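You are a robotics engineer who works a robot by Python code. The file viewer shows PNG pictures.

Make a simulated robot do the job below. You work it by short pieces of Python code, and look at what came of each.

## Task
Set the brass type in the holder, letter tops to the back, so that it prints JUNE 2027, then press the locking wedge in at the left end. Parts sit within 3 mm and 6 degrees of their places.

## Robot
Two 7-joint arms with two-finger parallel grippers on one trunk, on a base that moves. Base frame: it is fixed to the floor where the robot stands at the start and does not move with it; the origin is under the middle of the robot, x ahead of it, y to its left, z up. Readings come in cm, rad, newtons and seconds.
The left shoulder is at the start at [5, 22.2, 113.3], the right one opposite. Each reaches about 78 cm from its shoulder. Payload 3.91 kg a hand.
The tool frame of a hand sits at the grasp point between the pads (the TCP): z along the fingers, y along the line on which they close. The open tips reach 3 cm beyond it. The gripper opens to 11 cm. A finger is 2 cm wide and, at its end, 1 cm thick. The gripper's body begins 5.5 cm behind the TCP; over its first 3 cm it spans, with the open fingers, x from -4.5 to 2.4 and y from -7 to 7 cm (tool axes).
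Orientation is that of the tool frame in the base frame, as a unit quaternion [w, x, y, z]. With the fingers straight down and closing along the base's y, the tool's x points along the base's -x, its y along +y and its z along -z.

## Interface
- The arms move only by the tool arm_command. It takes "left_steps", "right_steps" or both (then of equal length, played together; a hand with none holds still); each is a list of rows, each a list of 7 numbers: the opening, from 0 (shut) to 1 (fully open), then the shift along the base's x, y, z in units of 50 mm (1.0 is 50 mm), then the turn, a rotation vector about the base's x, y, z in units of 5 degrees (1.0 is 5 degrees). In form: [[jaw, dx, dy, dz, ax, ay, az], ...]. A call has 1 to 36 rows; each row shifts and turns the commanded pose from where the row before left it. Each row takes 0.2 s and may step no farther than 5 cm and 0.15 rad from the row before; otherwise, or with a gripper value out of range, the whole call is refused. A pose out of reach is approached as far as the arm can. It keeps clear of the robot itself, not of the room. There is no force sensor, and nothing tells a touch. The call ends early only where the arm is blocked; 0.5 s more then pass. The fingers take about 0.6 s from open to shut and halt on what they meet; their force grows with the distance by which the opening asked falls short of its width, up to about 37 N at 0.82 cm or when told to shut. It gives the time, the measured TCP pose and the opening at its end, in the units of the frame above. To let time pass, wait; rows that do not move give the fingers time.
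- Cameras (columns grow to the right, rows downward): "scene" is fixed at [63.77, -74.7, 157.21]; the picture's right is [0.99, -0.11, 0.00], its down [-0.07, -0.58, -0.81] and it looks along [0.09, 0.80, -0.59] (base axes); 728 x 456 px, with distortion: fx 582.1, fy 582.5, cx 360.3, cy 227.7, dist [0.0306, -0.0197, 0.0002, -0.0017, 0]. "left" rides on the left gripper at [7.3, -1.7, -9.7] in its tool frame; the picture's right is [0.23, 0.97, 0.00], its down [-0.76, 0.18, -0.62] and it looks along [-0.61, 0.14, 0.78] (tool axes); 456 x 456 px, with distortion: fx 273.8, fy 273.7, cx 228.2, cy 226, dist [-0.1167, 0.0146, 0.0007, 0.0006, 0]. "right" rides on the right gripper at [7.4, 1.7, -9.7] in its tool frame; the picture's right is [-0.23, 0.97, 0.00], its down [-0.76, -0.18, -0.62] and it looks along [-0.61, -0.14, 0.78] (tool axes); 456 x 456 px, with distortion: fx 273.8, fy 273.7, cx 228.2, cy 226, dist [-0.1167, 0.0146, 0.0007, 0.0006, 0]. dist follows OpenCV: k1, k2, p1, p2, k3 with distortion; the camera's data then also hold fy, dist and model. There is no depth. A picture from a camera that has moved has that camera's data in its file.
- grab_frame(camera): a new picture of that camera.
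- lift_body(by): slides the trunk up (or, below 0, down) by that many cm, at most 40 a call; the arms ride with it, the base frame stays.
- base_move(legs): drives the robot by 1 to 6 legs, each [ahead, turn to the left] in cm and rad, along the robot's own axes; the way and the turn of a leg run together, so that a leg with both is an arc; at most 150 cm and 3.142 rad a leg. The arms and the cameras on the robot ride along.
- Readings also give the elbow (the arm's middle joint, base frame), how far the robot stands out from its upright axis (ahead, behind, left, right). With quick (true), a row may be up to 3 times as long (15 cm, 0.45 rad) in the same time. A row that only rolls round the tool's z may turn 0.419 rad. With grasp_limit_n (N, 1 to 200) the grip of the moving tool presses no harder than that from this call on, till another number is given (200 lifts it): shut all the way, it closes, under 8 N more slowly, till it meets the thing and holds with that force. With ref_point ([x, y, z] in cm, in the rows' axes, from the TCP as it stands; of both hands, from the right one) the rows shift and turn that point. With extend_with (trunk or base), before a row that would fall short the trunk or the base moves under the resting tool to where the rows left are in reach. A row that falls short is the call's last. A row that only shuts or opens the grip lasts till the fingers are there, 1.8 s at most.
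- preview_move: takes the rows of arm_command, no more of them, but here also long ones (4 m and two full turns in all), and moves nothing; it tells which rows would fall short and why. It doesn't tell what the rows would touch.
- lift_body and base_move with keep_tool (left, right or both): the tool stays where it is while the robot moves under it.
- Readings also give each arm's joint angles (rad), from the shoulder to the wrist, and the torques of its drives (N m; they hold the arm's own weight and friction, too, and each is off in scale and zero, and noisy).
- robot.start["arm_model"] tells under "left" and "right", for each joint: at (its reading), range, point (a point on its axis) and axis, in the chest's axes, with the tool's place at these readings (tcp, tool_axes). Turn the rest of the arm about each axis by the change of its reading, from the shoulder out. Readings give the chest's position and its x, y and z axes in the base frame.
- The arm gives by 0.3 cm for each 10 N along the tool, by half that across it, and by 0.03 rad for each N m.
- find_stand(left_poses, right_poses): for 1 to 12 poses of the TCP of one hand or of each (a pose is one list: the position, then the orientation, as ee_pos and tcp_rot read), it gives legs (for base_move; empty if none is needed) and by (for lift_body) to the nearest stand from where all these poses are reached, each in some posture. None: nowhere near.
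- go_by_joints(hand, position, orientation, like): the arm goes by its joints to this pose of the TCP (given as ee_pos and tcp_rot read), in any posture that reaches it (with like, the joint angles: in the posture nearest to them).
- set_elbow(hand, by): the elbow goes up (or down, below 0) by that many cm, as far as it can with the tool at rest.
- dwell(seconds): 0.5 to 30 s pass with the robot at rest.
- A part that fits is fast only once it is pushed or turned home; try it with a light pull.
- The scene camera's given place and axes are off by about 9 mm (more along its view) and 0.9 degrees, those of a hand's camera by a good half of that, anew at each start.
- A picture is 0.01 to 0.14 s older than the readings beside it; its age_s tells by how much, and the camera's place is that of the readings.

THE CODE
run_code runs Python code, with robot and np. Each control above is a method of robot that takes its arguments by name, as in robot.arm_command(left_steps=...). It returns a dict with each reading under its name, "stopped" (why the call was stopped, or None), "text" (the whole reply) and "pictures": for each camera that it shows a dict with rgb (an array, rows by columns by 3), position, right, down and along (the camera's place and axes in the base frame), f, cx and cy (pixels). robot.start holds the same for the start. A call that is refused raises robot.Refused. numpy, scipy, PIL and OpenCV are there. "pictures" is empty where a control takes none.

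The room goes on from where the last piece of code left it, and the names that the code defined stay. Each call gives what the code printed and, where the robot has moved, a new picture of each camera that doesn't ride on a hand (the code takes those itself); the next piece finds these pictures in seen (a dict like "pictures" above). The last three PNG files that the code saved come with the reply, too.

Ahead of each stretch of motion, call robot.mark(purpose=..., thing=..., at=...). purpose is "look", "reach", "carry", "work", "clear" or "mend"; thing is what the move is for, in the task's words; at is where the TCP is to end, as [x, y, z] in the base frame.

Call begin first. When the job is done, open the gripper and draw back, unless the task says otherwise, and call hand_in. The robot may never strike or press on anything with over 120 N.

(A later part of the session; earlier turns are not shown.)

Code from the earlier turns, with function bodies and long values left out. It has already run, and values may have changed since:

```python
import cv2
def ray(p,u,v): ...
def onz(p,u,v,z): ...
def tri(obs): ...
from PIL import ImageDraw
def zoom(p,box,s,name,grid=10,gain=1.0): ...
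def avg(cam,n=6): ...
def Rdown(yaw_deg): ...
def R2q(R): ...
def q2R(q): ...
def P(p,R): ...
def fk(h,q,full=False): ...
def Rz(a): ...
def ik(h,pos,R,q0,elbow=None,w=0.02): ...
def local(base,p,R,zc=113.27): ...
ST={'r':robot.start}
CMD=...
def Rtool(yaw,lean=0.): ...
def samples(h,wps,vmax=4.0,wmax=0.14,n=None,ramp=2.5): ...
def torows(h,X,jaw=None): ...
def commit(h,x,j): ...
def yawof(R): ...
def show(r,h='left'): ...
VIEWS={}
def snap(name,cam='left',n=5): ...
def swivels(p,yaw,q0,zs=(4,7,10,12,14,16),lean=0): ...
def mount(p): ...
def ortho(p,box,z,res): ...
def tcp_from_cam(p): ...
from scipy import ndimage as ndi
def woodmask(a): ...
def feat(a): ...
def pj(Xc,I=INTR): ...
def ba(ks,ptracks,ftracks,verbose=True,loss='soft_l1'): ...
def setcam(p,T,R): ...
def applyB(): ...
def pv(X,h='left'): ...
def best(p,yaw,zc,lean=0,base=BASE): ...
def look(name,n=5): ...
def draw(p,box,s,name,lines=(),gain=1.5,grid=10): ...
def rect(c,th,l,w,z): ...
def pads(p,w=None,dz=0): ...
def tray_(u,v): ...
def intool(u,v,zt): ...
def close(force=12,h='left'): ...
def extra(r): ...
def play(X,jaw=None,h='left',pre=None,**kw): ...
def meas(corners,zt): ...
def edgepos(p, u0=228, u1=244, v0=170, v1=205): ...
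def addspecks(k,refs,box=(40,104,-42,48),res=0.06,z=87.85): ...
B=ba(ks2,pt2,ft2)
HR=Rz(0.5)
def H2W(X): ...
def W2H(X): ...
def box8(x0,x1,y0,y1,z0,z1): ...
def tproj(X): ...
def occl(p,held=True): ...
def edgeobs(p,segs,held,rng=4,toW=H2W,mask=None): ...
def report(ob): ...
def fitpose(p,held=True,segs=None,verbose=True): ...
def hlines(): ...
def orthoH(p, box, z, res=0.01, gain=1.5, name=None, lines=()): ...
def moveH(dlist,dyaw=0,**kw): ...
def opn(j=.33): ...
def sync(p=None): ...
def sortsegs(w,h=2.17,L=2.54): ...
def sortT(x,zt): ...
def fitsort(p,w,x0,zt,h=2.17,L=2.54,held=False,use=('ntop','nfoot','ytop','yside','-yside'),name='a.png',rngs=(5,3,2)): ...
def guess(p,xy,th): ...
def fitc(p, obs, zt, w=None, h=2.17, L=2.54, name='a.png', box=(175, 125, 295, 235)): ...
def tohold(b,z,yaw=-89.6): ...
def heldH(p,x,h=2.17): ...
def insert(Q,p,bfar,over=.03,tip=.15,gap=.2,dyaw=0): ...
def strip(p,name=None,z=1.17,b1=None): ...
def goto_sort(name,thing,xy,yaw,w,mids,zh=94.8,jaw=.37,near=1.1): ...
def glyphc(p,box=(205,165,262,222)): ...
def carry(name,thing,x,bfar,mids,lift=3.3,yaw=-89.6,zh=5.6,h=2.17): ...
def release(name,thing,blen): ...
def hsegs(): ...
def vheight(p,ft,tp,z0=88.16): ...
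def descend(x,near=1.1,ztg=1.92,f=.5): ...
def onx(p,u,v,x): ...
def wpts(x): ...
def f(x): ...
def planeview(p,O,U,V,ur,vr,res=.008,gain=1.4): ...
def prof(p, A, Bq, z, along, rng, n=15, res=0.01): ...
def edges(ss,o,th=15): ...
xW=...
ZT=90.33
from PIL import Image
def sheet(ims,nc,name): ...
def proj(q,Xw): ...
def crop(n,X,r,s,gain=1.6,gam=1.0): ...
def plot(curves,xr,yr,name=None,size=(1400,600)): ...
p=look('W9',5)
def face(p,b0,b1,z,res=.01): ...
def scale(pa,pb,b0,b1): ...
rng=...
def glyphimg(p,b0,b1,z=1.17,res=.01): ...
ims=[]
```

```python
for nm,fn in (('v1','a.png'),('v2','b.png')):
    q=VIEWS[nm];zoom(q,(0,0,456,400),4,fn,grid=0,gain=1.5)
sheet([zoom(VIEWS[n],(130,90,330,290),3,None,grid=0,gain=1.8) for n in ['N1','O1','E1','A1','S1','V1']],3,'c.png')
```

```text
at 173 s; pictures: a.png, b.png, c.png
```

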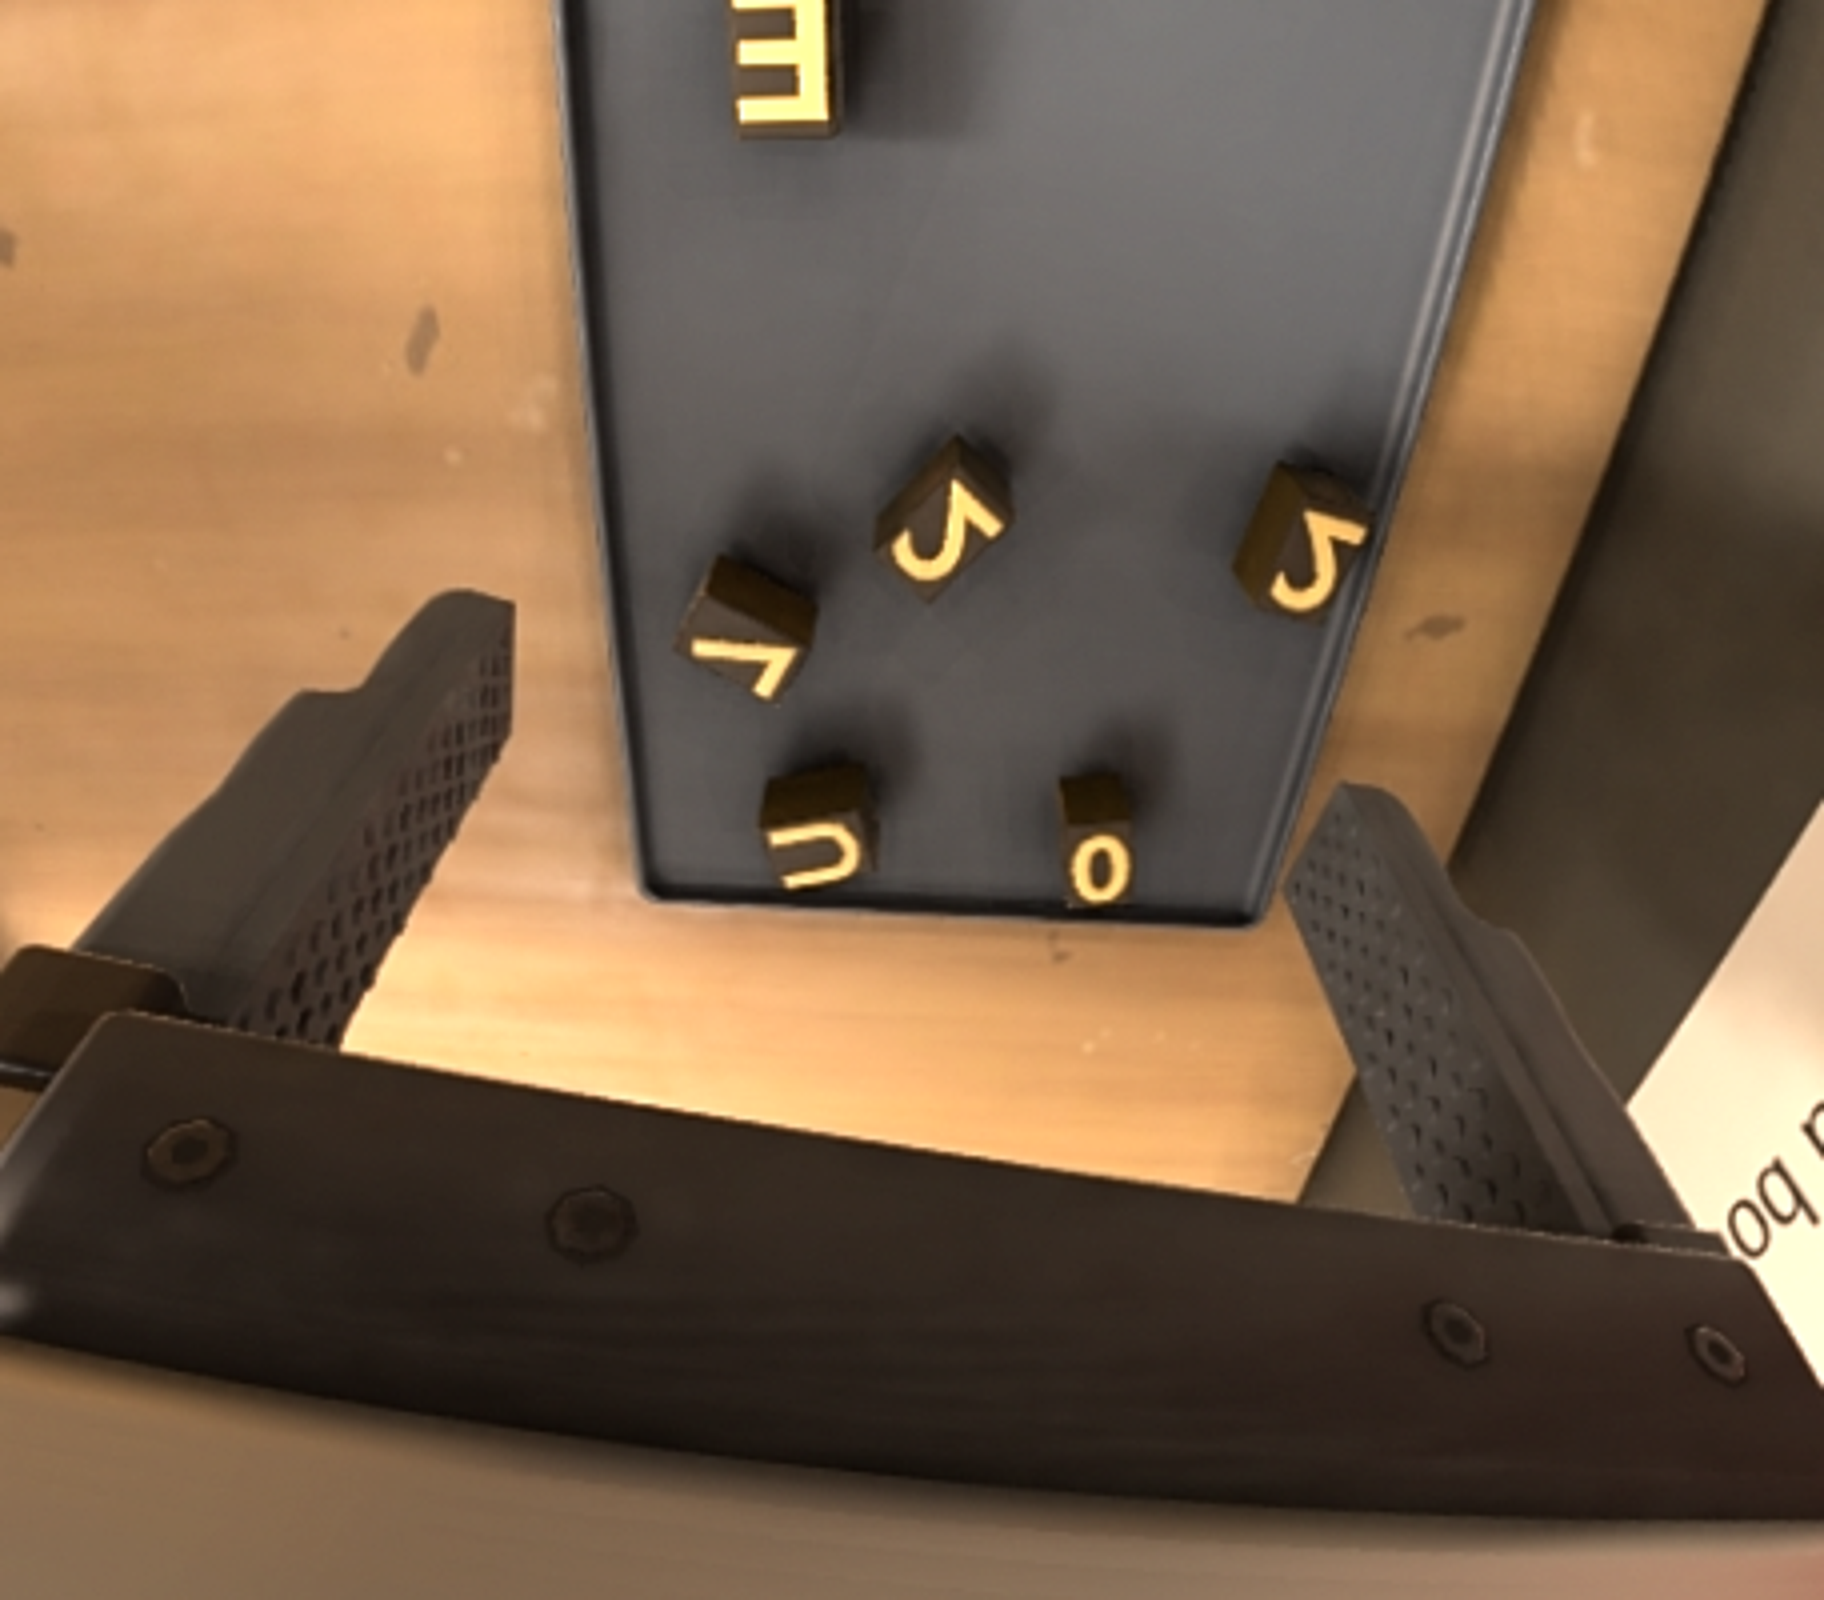

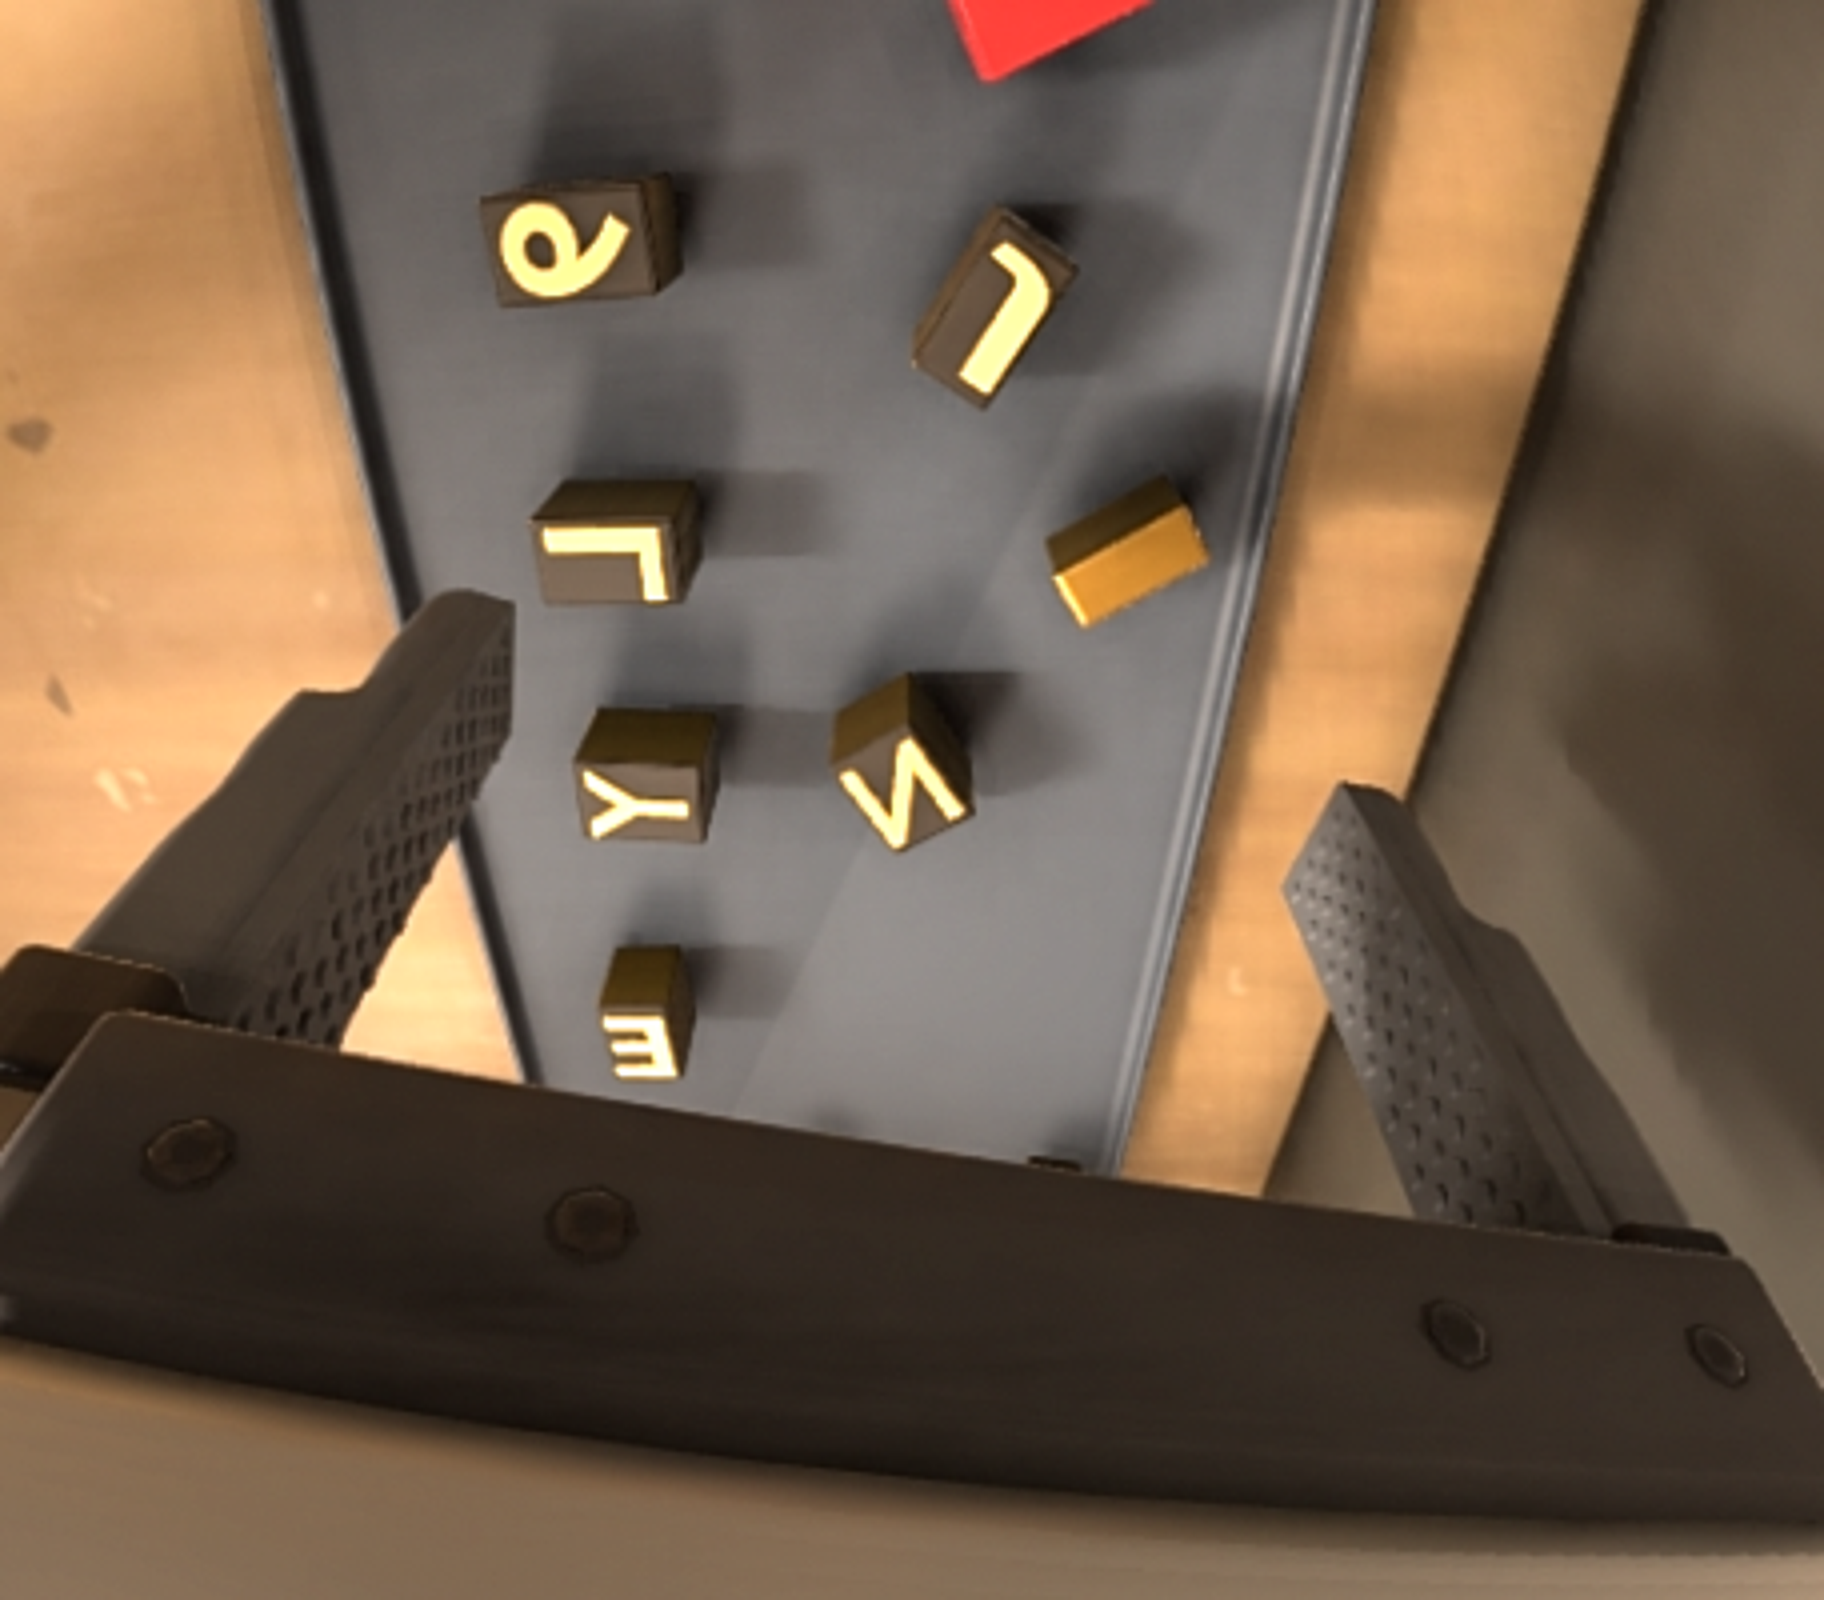

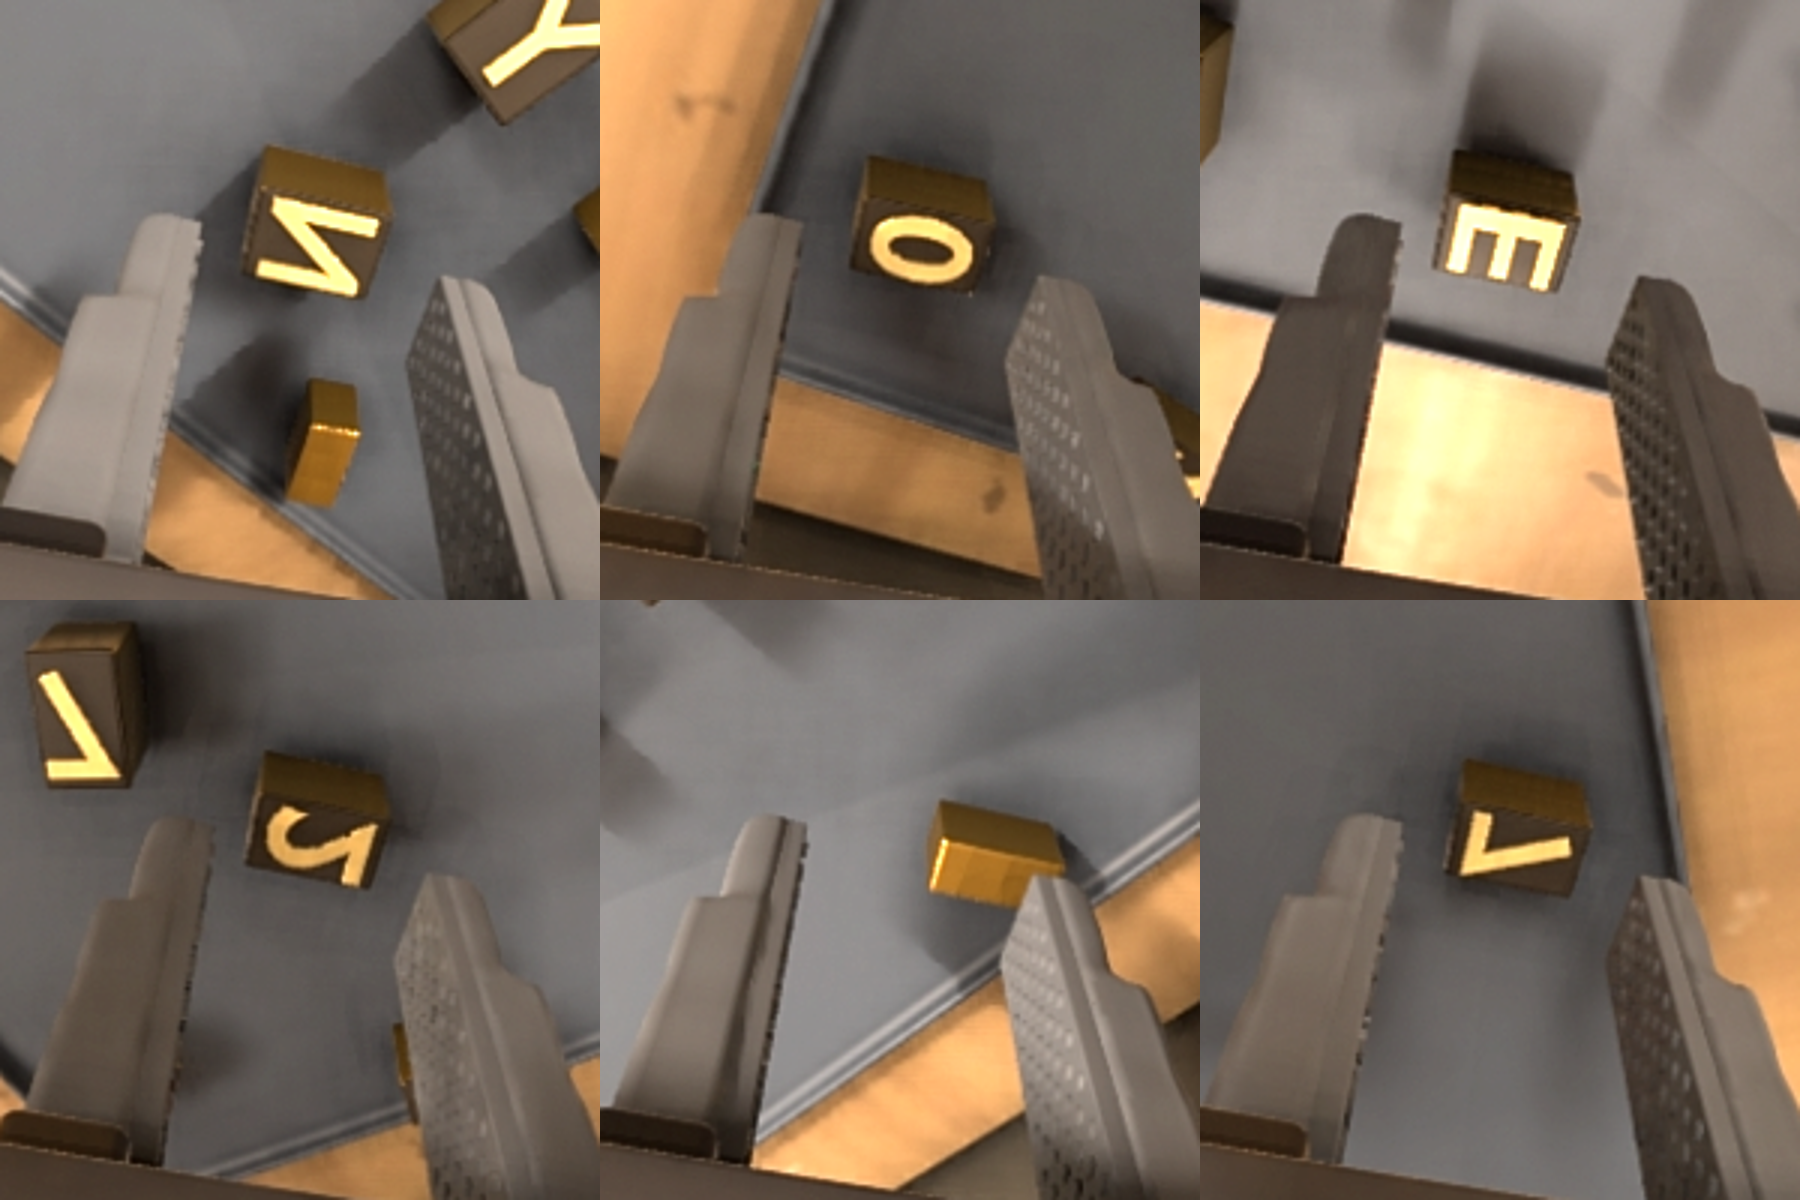

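```python
def cz(n,x,y,r=26,s=10,gain=1.0,gam=.55):
    q=VIEWS[n];rgb=255*(np.clip(q['rgb']/255.,0,1)**gam)
    im=zoom(rgb,(x-r,y-r,x+r,y+r),s,None,grid=0,gain=gain*1.5);ImageDraw.Draw(im).text((5,5),n,fill='yellow');return im
sheet([cz('A1',158,122),cz('v1',325,135),cz('v1',236,128),cz('v1',274,208),cz('v2',152,58),cz('v2',155,135),cz('v2',225,190),cz('v2',160,252),cz('v1',198,20)],3,'a.png')
```

```text
at 173 s; pictures: a.png
```

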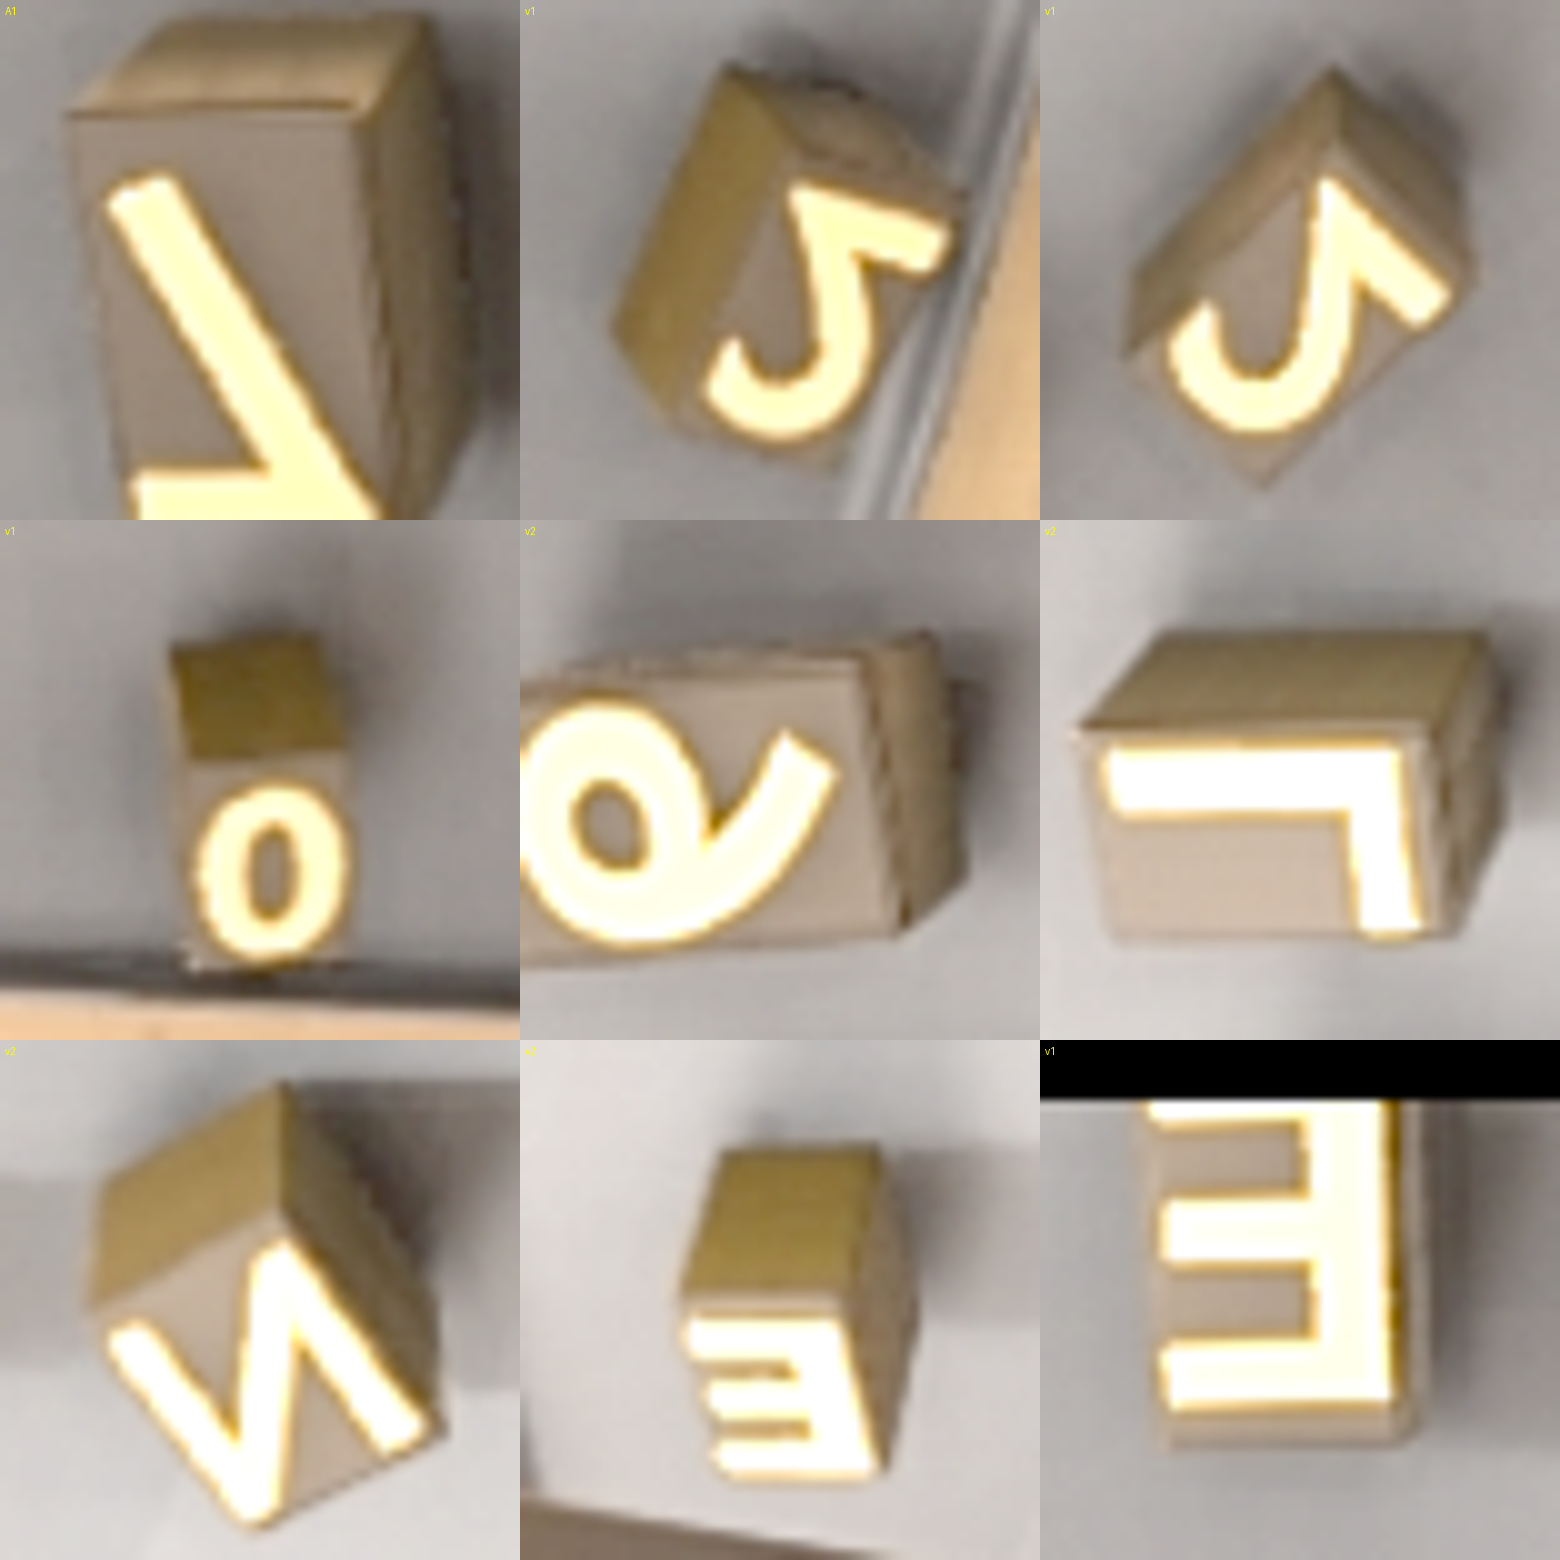

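```python
robot.mark(purpose='work',thing='locking wedge',at=[53.95,-0.49,93.22])
moveH([(0,0.03,93.22-CMD['left']['p'][2])],vmax=.4)
robot.mark(purpose='clear',thing='locking wedge',at=[float(v) for v in CMD['left']['p']])
opn()
p=look('W10',5);fitpose(p)
orthoH(p,(-1.9,1.9,11,18.5),1.55,res=.0055,name='a.png',gain=1.7)
zoom(p,(160,110,320,270),6,'b.png',grid=0,gain=1.6)
```

```text
!! left joints allow a turn about the tool's z of: [3.665, -2.269]
t 173.6 stopped None left tcp [53.94, -0.45, 93.36] cmd [53.95 -0.49 93.22] yaw -89.51 rot err [-0.24 -0.24  0.09] w 2.35
   q [1.599, 0.761, -1.656, 2.449, -1.616, 1.515, 0.738] elbow [71.53, 22.46, 114.13] chest [24.96, 4.7, 113.73] tq [7.53, 0.86, 4.23, 0.58, -0.1, -0.15, -0.11]
t 174.1 stopped None left tcp [53.93, -0.44, 93.38] cmd [53.95 -0.49 93.22] yaw -89.51 rot err [-0.24 -0.24  0.09] w 3.65
   q [1.599, 0.761, -1.656, 2.449, -1.616, 1.515, 0.738] elbow [71.53, 22.46, 114.13] chest [24.96, 4.7, 113.73] tq [8.17, 1.13, 4.58, 0.33, -0.1, -0.07, -0.11]
cam-tcp [54.16 -0.55 93.29] yaw -89.41 tilt [-0.27 -0.28  0.  ]
fit shift [ 0.13  0.08 -0.02] [ 0.03 -0.03  0.01] sd [0.012, 0.012, 0.024] TCP in holder [0.0, 15.858, 3.247] yaw rel 0.10
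{'aF': (0.0, 40), 'aB': (0.0, 36), 'l0': (-0.011, 13), 'l1': (-0.01, 12), 'm1': (0.0, 5)}
at 174 s; pictures: scene, a.png, b.png
```

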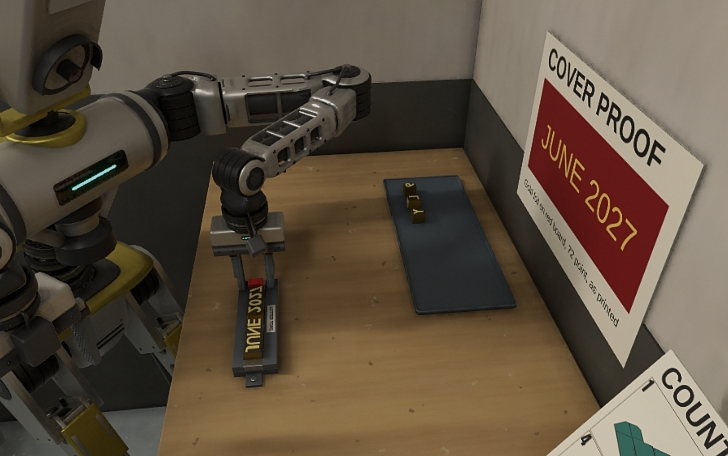

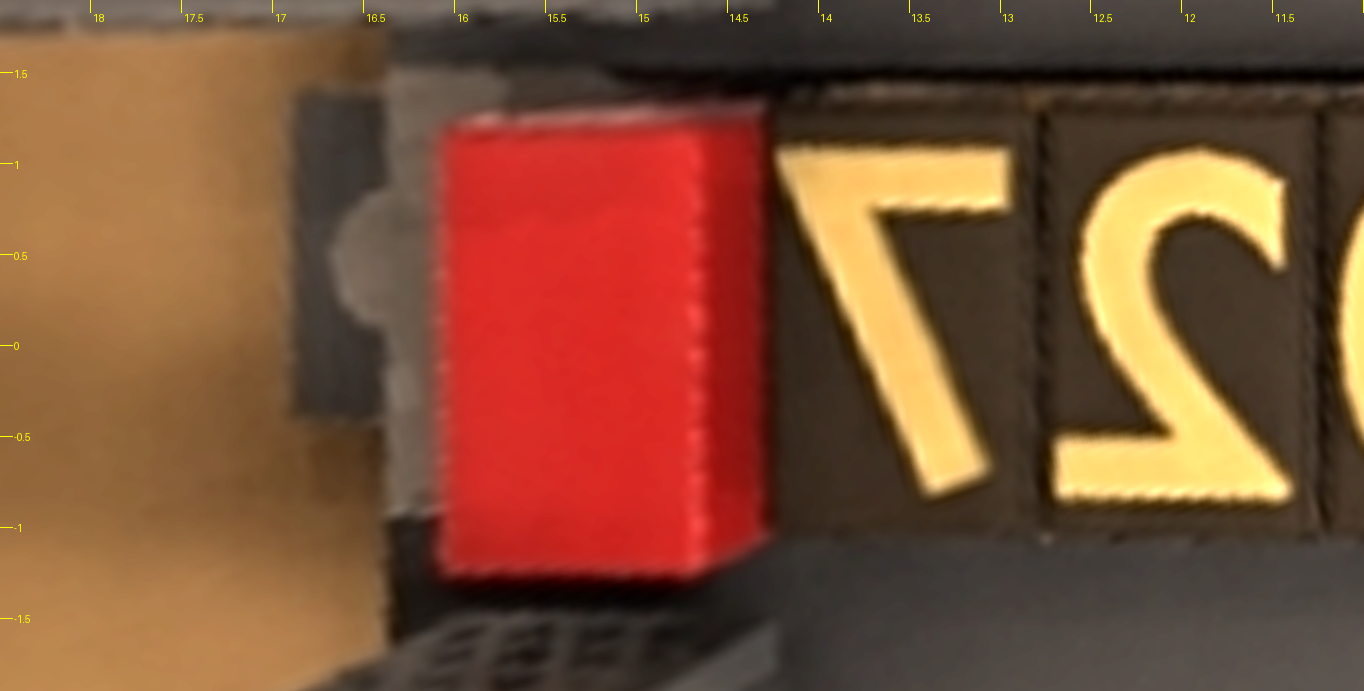

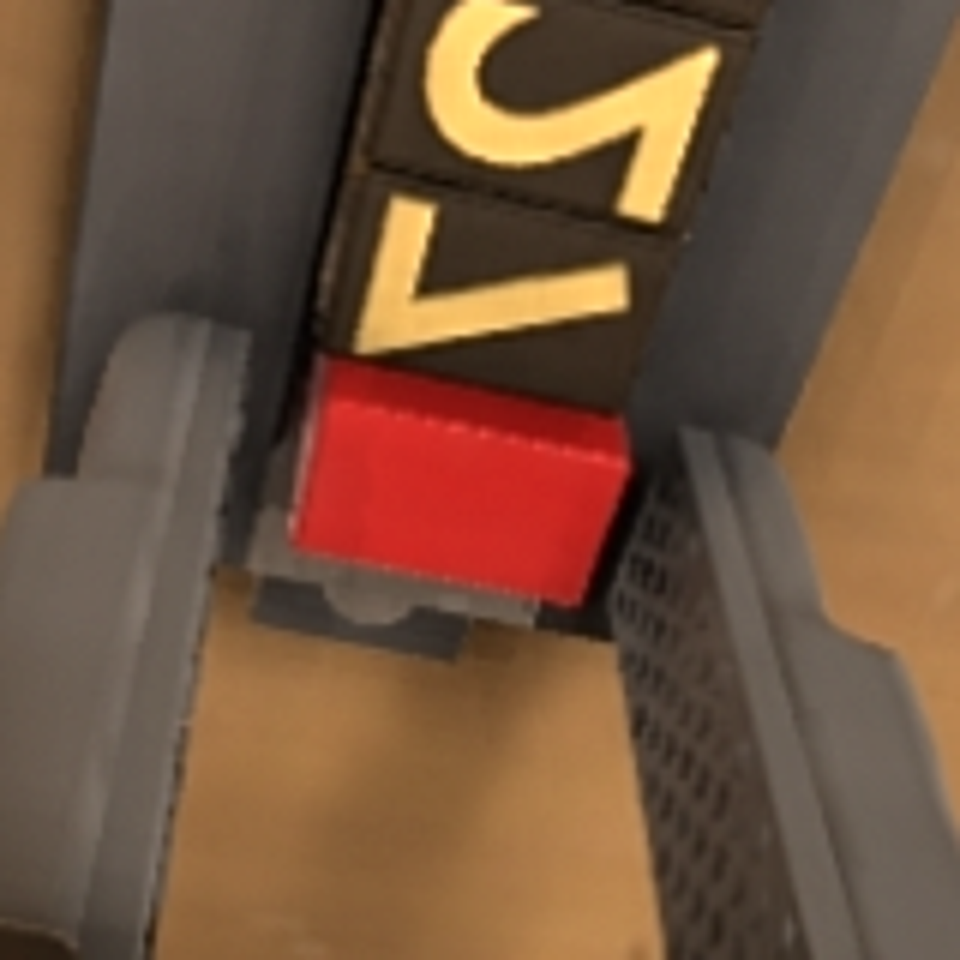

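```python
def toolprof(p,z=1.7,rng=(-1.2,2.2)):
    ss=np.arange(rng[0],rng[1],.005);out=0
    for y in np.linspace(-.5,.5,15):
        X=np.c_[ss,np.full(len(ss),y),np.full(len(ss),z)];uv=pj((X-B['mp'])@B['mR'],p)
        out=out+np.array([ndi.map_coordinates(p['rgb'][...,i].astype(float),[uv[:,1],uv[:,0]],order=3) for i in range(3)])/15
    return ss,out
cs=[]
for n in ['W2','W4','W6','W8','W9','W10']:
    ss,o=toolprof(VIEWS[n]);cs.append((n,ss,o[0]-o[1]));cs.append((n+'g',ss,o[1]))
plot(cs[0::2],(-1.2,2.2),(0,170),'a.png');plot(cs[1::2],(-1.2,2.2),(0,70),'b.png')
```

```text
at 174 s; pictures: a.png, b.png
```

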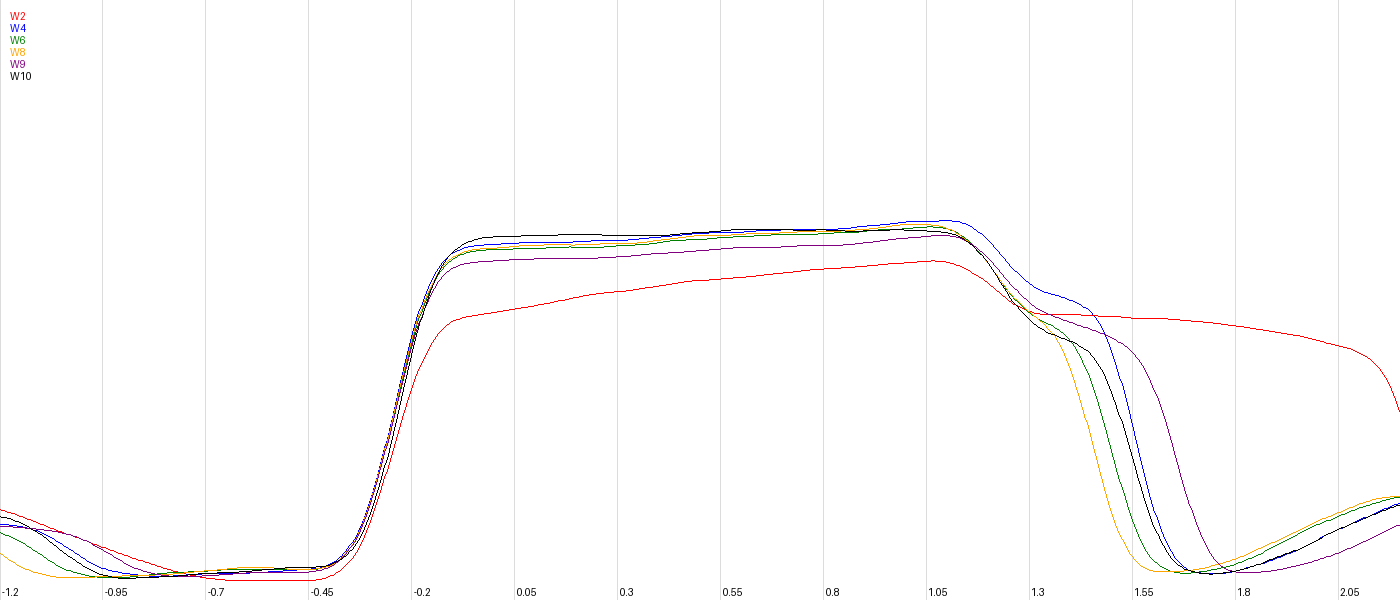

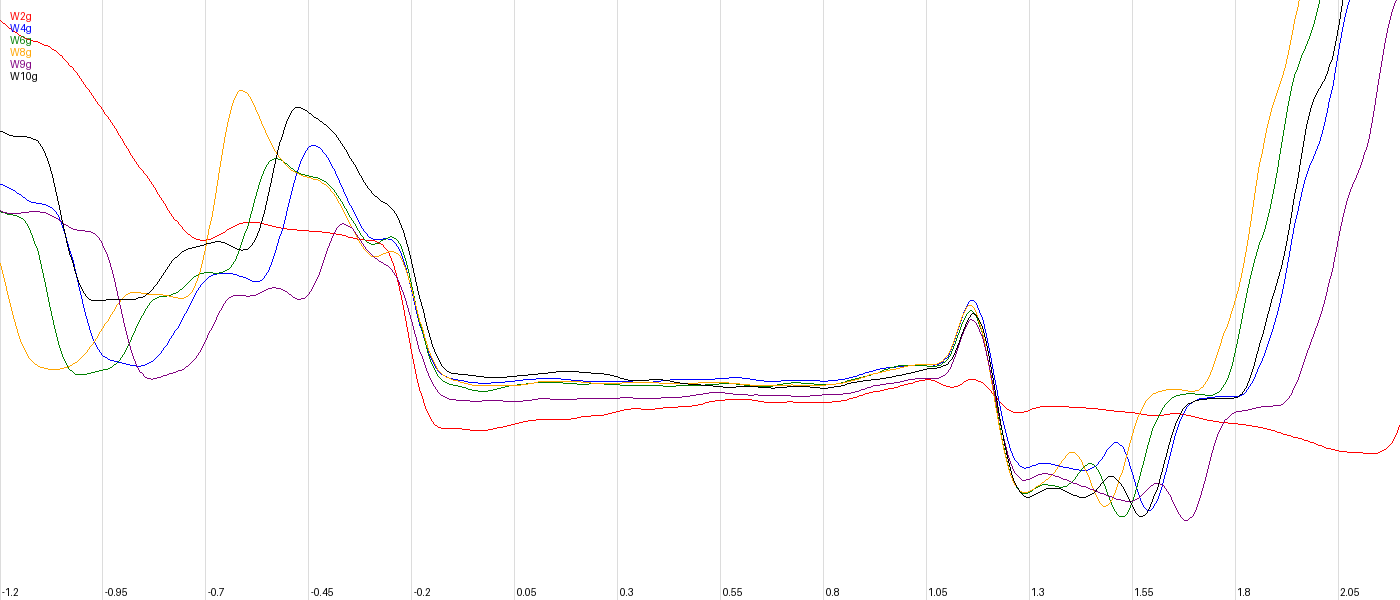

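```python
tgt=CMD['left']['p']+HR@np.array([0,-.28,1.85])
robot.mark(purpose='reach',thing='locking wedge',at=[float(v) for v in tgt])
moveH([(0,-.28,1.85)],vmax=1.0)
close(200)
p=look('W11',5);fitpose(p,held=False)
zoom(p,(140,70,340,270),5,'a.png',grid=0,gain=1.6)
orthoH(p,(-1.9,1.9,11,18.5),1.55,res=.0055,name='b.png',gain=1.7)
```

```text
!! left joints allow a turn about the tool's z of: [3.665, -2.269]
t 175.4 stopped None left tcp [53.94, -0.74, 95.22] cmd [53.95 -0.77 95.07] yaw -89.35 rot err [-0.24 -0.24  0.25] w 3.65
   q [1.646, 0.749, -1.632, 2.44, -1.55, 1.524, 0.74] elbow [71.26, 22.24, 115.67] chest [24.89, 4.72, 113.85] tq [8.02, 0.85, 4.46, -0.32, -0.14, -0.04, -0.07]
t 175.9 stopped None left tcp [53.93, -0.74, 95.23] cmd [53.95 -0.77 95.07] yaw -89.35 rot err [-0.24 -0.24  0.25] w 0.0
   q [1.646, 0.749, -1.632, 2.44, -1.548, 1.524, 0.74] elbow [71.26, 22.24, 115.67] chest [24.89, 4.72, 113.85] tq [8.14, 0.31, 4.31, -0.13, -0.08, -0.05, -0.12]
cam-tcp [54.12 -0.71 95.02] yaw -89.42 tilt [-0.2  -0.33  0.  ]
fit shift [ 0.1  -0.   -0.02] [ 0.03 -0.02  0.04] sd [0.014, 0.014, 0.023] TCP in holder [-0.045, 15.543, 5.035] yaw rel 0.12
{'aF': (0.007, 50), 'aB': (0.003, 46), 'bL': (0.0, 5), 'l0': (-0.012, 15), 'l1': (-0.011, 14), 'm1': (0.0, 5)}
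at 176 s; pictures: scene, a.png, b.png
```

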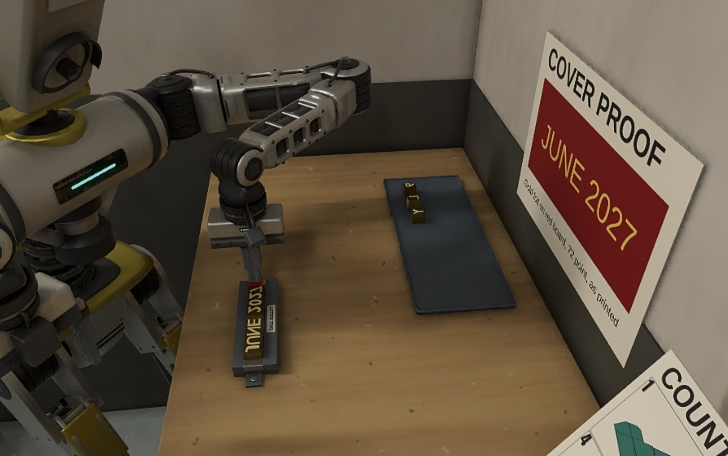

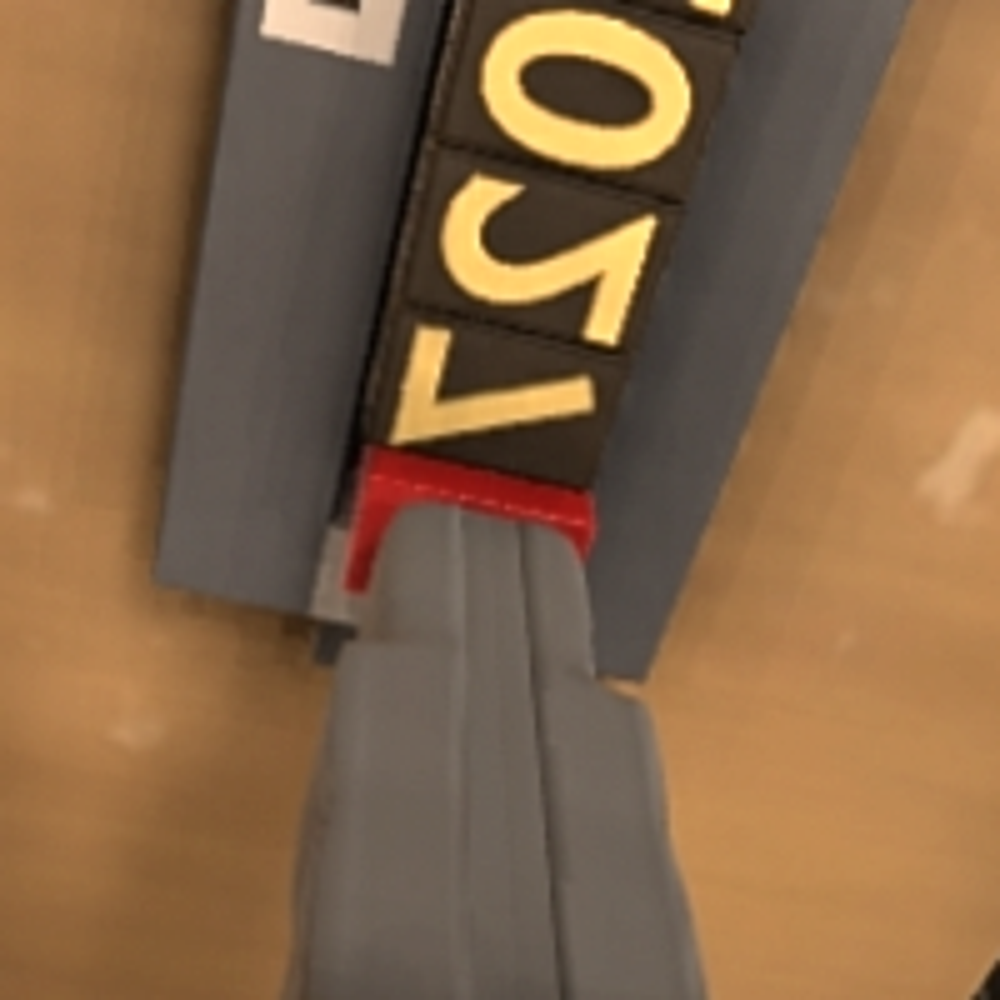

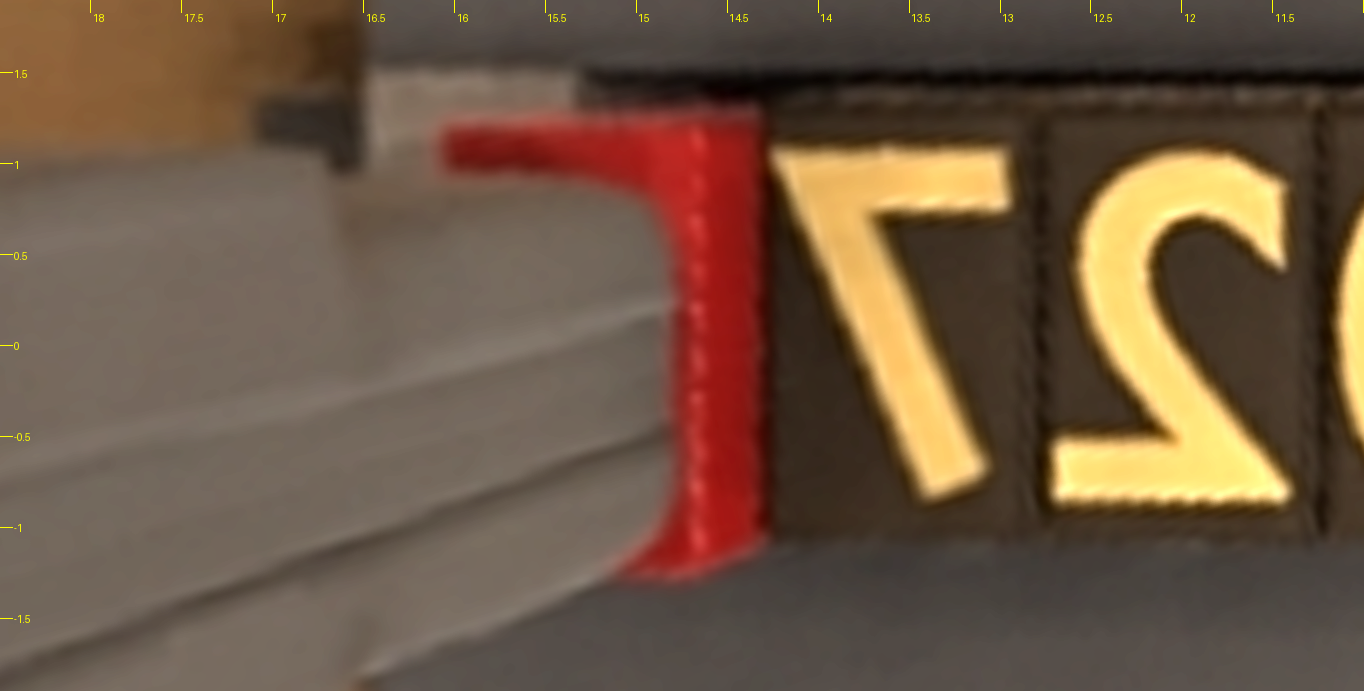

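```python
robot.mark(purpose='work',thing='locking wedge',at=[53.99,-0.72,94.6])
try:
    moveH([(0.04,0.05,-0.4),(0.04,0.05,-2.68)],vmax=.5)
except RuntimeError as e: print('guard (overdrive expected):',e, ST['r']['stopped'])
print(ST['r']['text'][:300])
p=look('W12',5);fitpose(p,held=False);print(CMD['left']['p'])
sheet([orthoH(VIEWS[n],(-1.9,1.9,9,18.5),1.55,res=.0065,gain=1.7) for n in ('W11','W12')],1,'a.png')
```

```text
!! left joints allow a turn about the tool's z of: [3.665, -2.269]
  !! stopped in row 7 (left hand): the arm was blocked; the commanded pose is now the measured one
t 177.7 stopped stopped in row 7 (left hand): the arm was blocked; the commanded pose is now the measured one left tcp [54.13, -0.64, 95.07] cmd [53.99 -0.72 92.39] yaw -89.52 rot err [-0.64 -0.97  0.09] w 0.0
   q [1.637, 0.756, -1.627, 2.445, -1.567, 1.529, 0.737] elbow [71.29, 22.59, 115.09] chest [24.8, 4.75, 113.59] tq [6.27, 1.01, 3.18, -0.04, -0.01, -0.09, -0.13]
guard (overdrive expected): fell short stopped in row 7 (left hand): the arm was blocked; the commanded pose is now the measured one
time: 177.7
left_ee_pos: [54.13, -0.64, 95.07]
left_tcp_rot: [-0.002, 0.71, -0.704, 0.01]
left_gripper_width: 0.0
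left_joint angles: [1.637, 0.756, -1.627, 2.445, -1.567, 1.529, 0.737]
left_joint torques: [6.27, 1.01, 3.18, -0.04, -0.01, -0.09, -0.13]
left_elbow: [71.29, 22.59, 115.09]
right_ee_pos:
cam-tcp [54.21 -0.69 95.02] yaw -89.48 tilt [-0.67 -0.91  0.01]
fit shift [ 0.09 -0.09 -0.11] [ 0.05 -0.03  0.  ] sd [0.014, 0.014, 0.022] TCP in holder [0.084, 15.519, 4.869] yaw rel 0.02
{'aF': (0.012, 49), 'aB': (0.006, 47), 'bL': (-0.009, 5), 'l0': (-0.011, 16), 'l1': (-0.006, 14), 'm1': (0.0, 5)}
[53.99 -0.72 92.39]
at 178 s; pictures: scene, a.png
```

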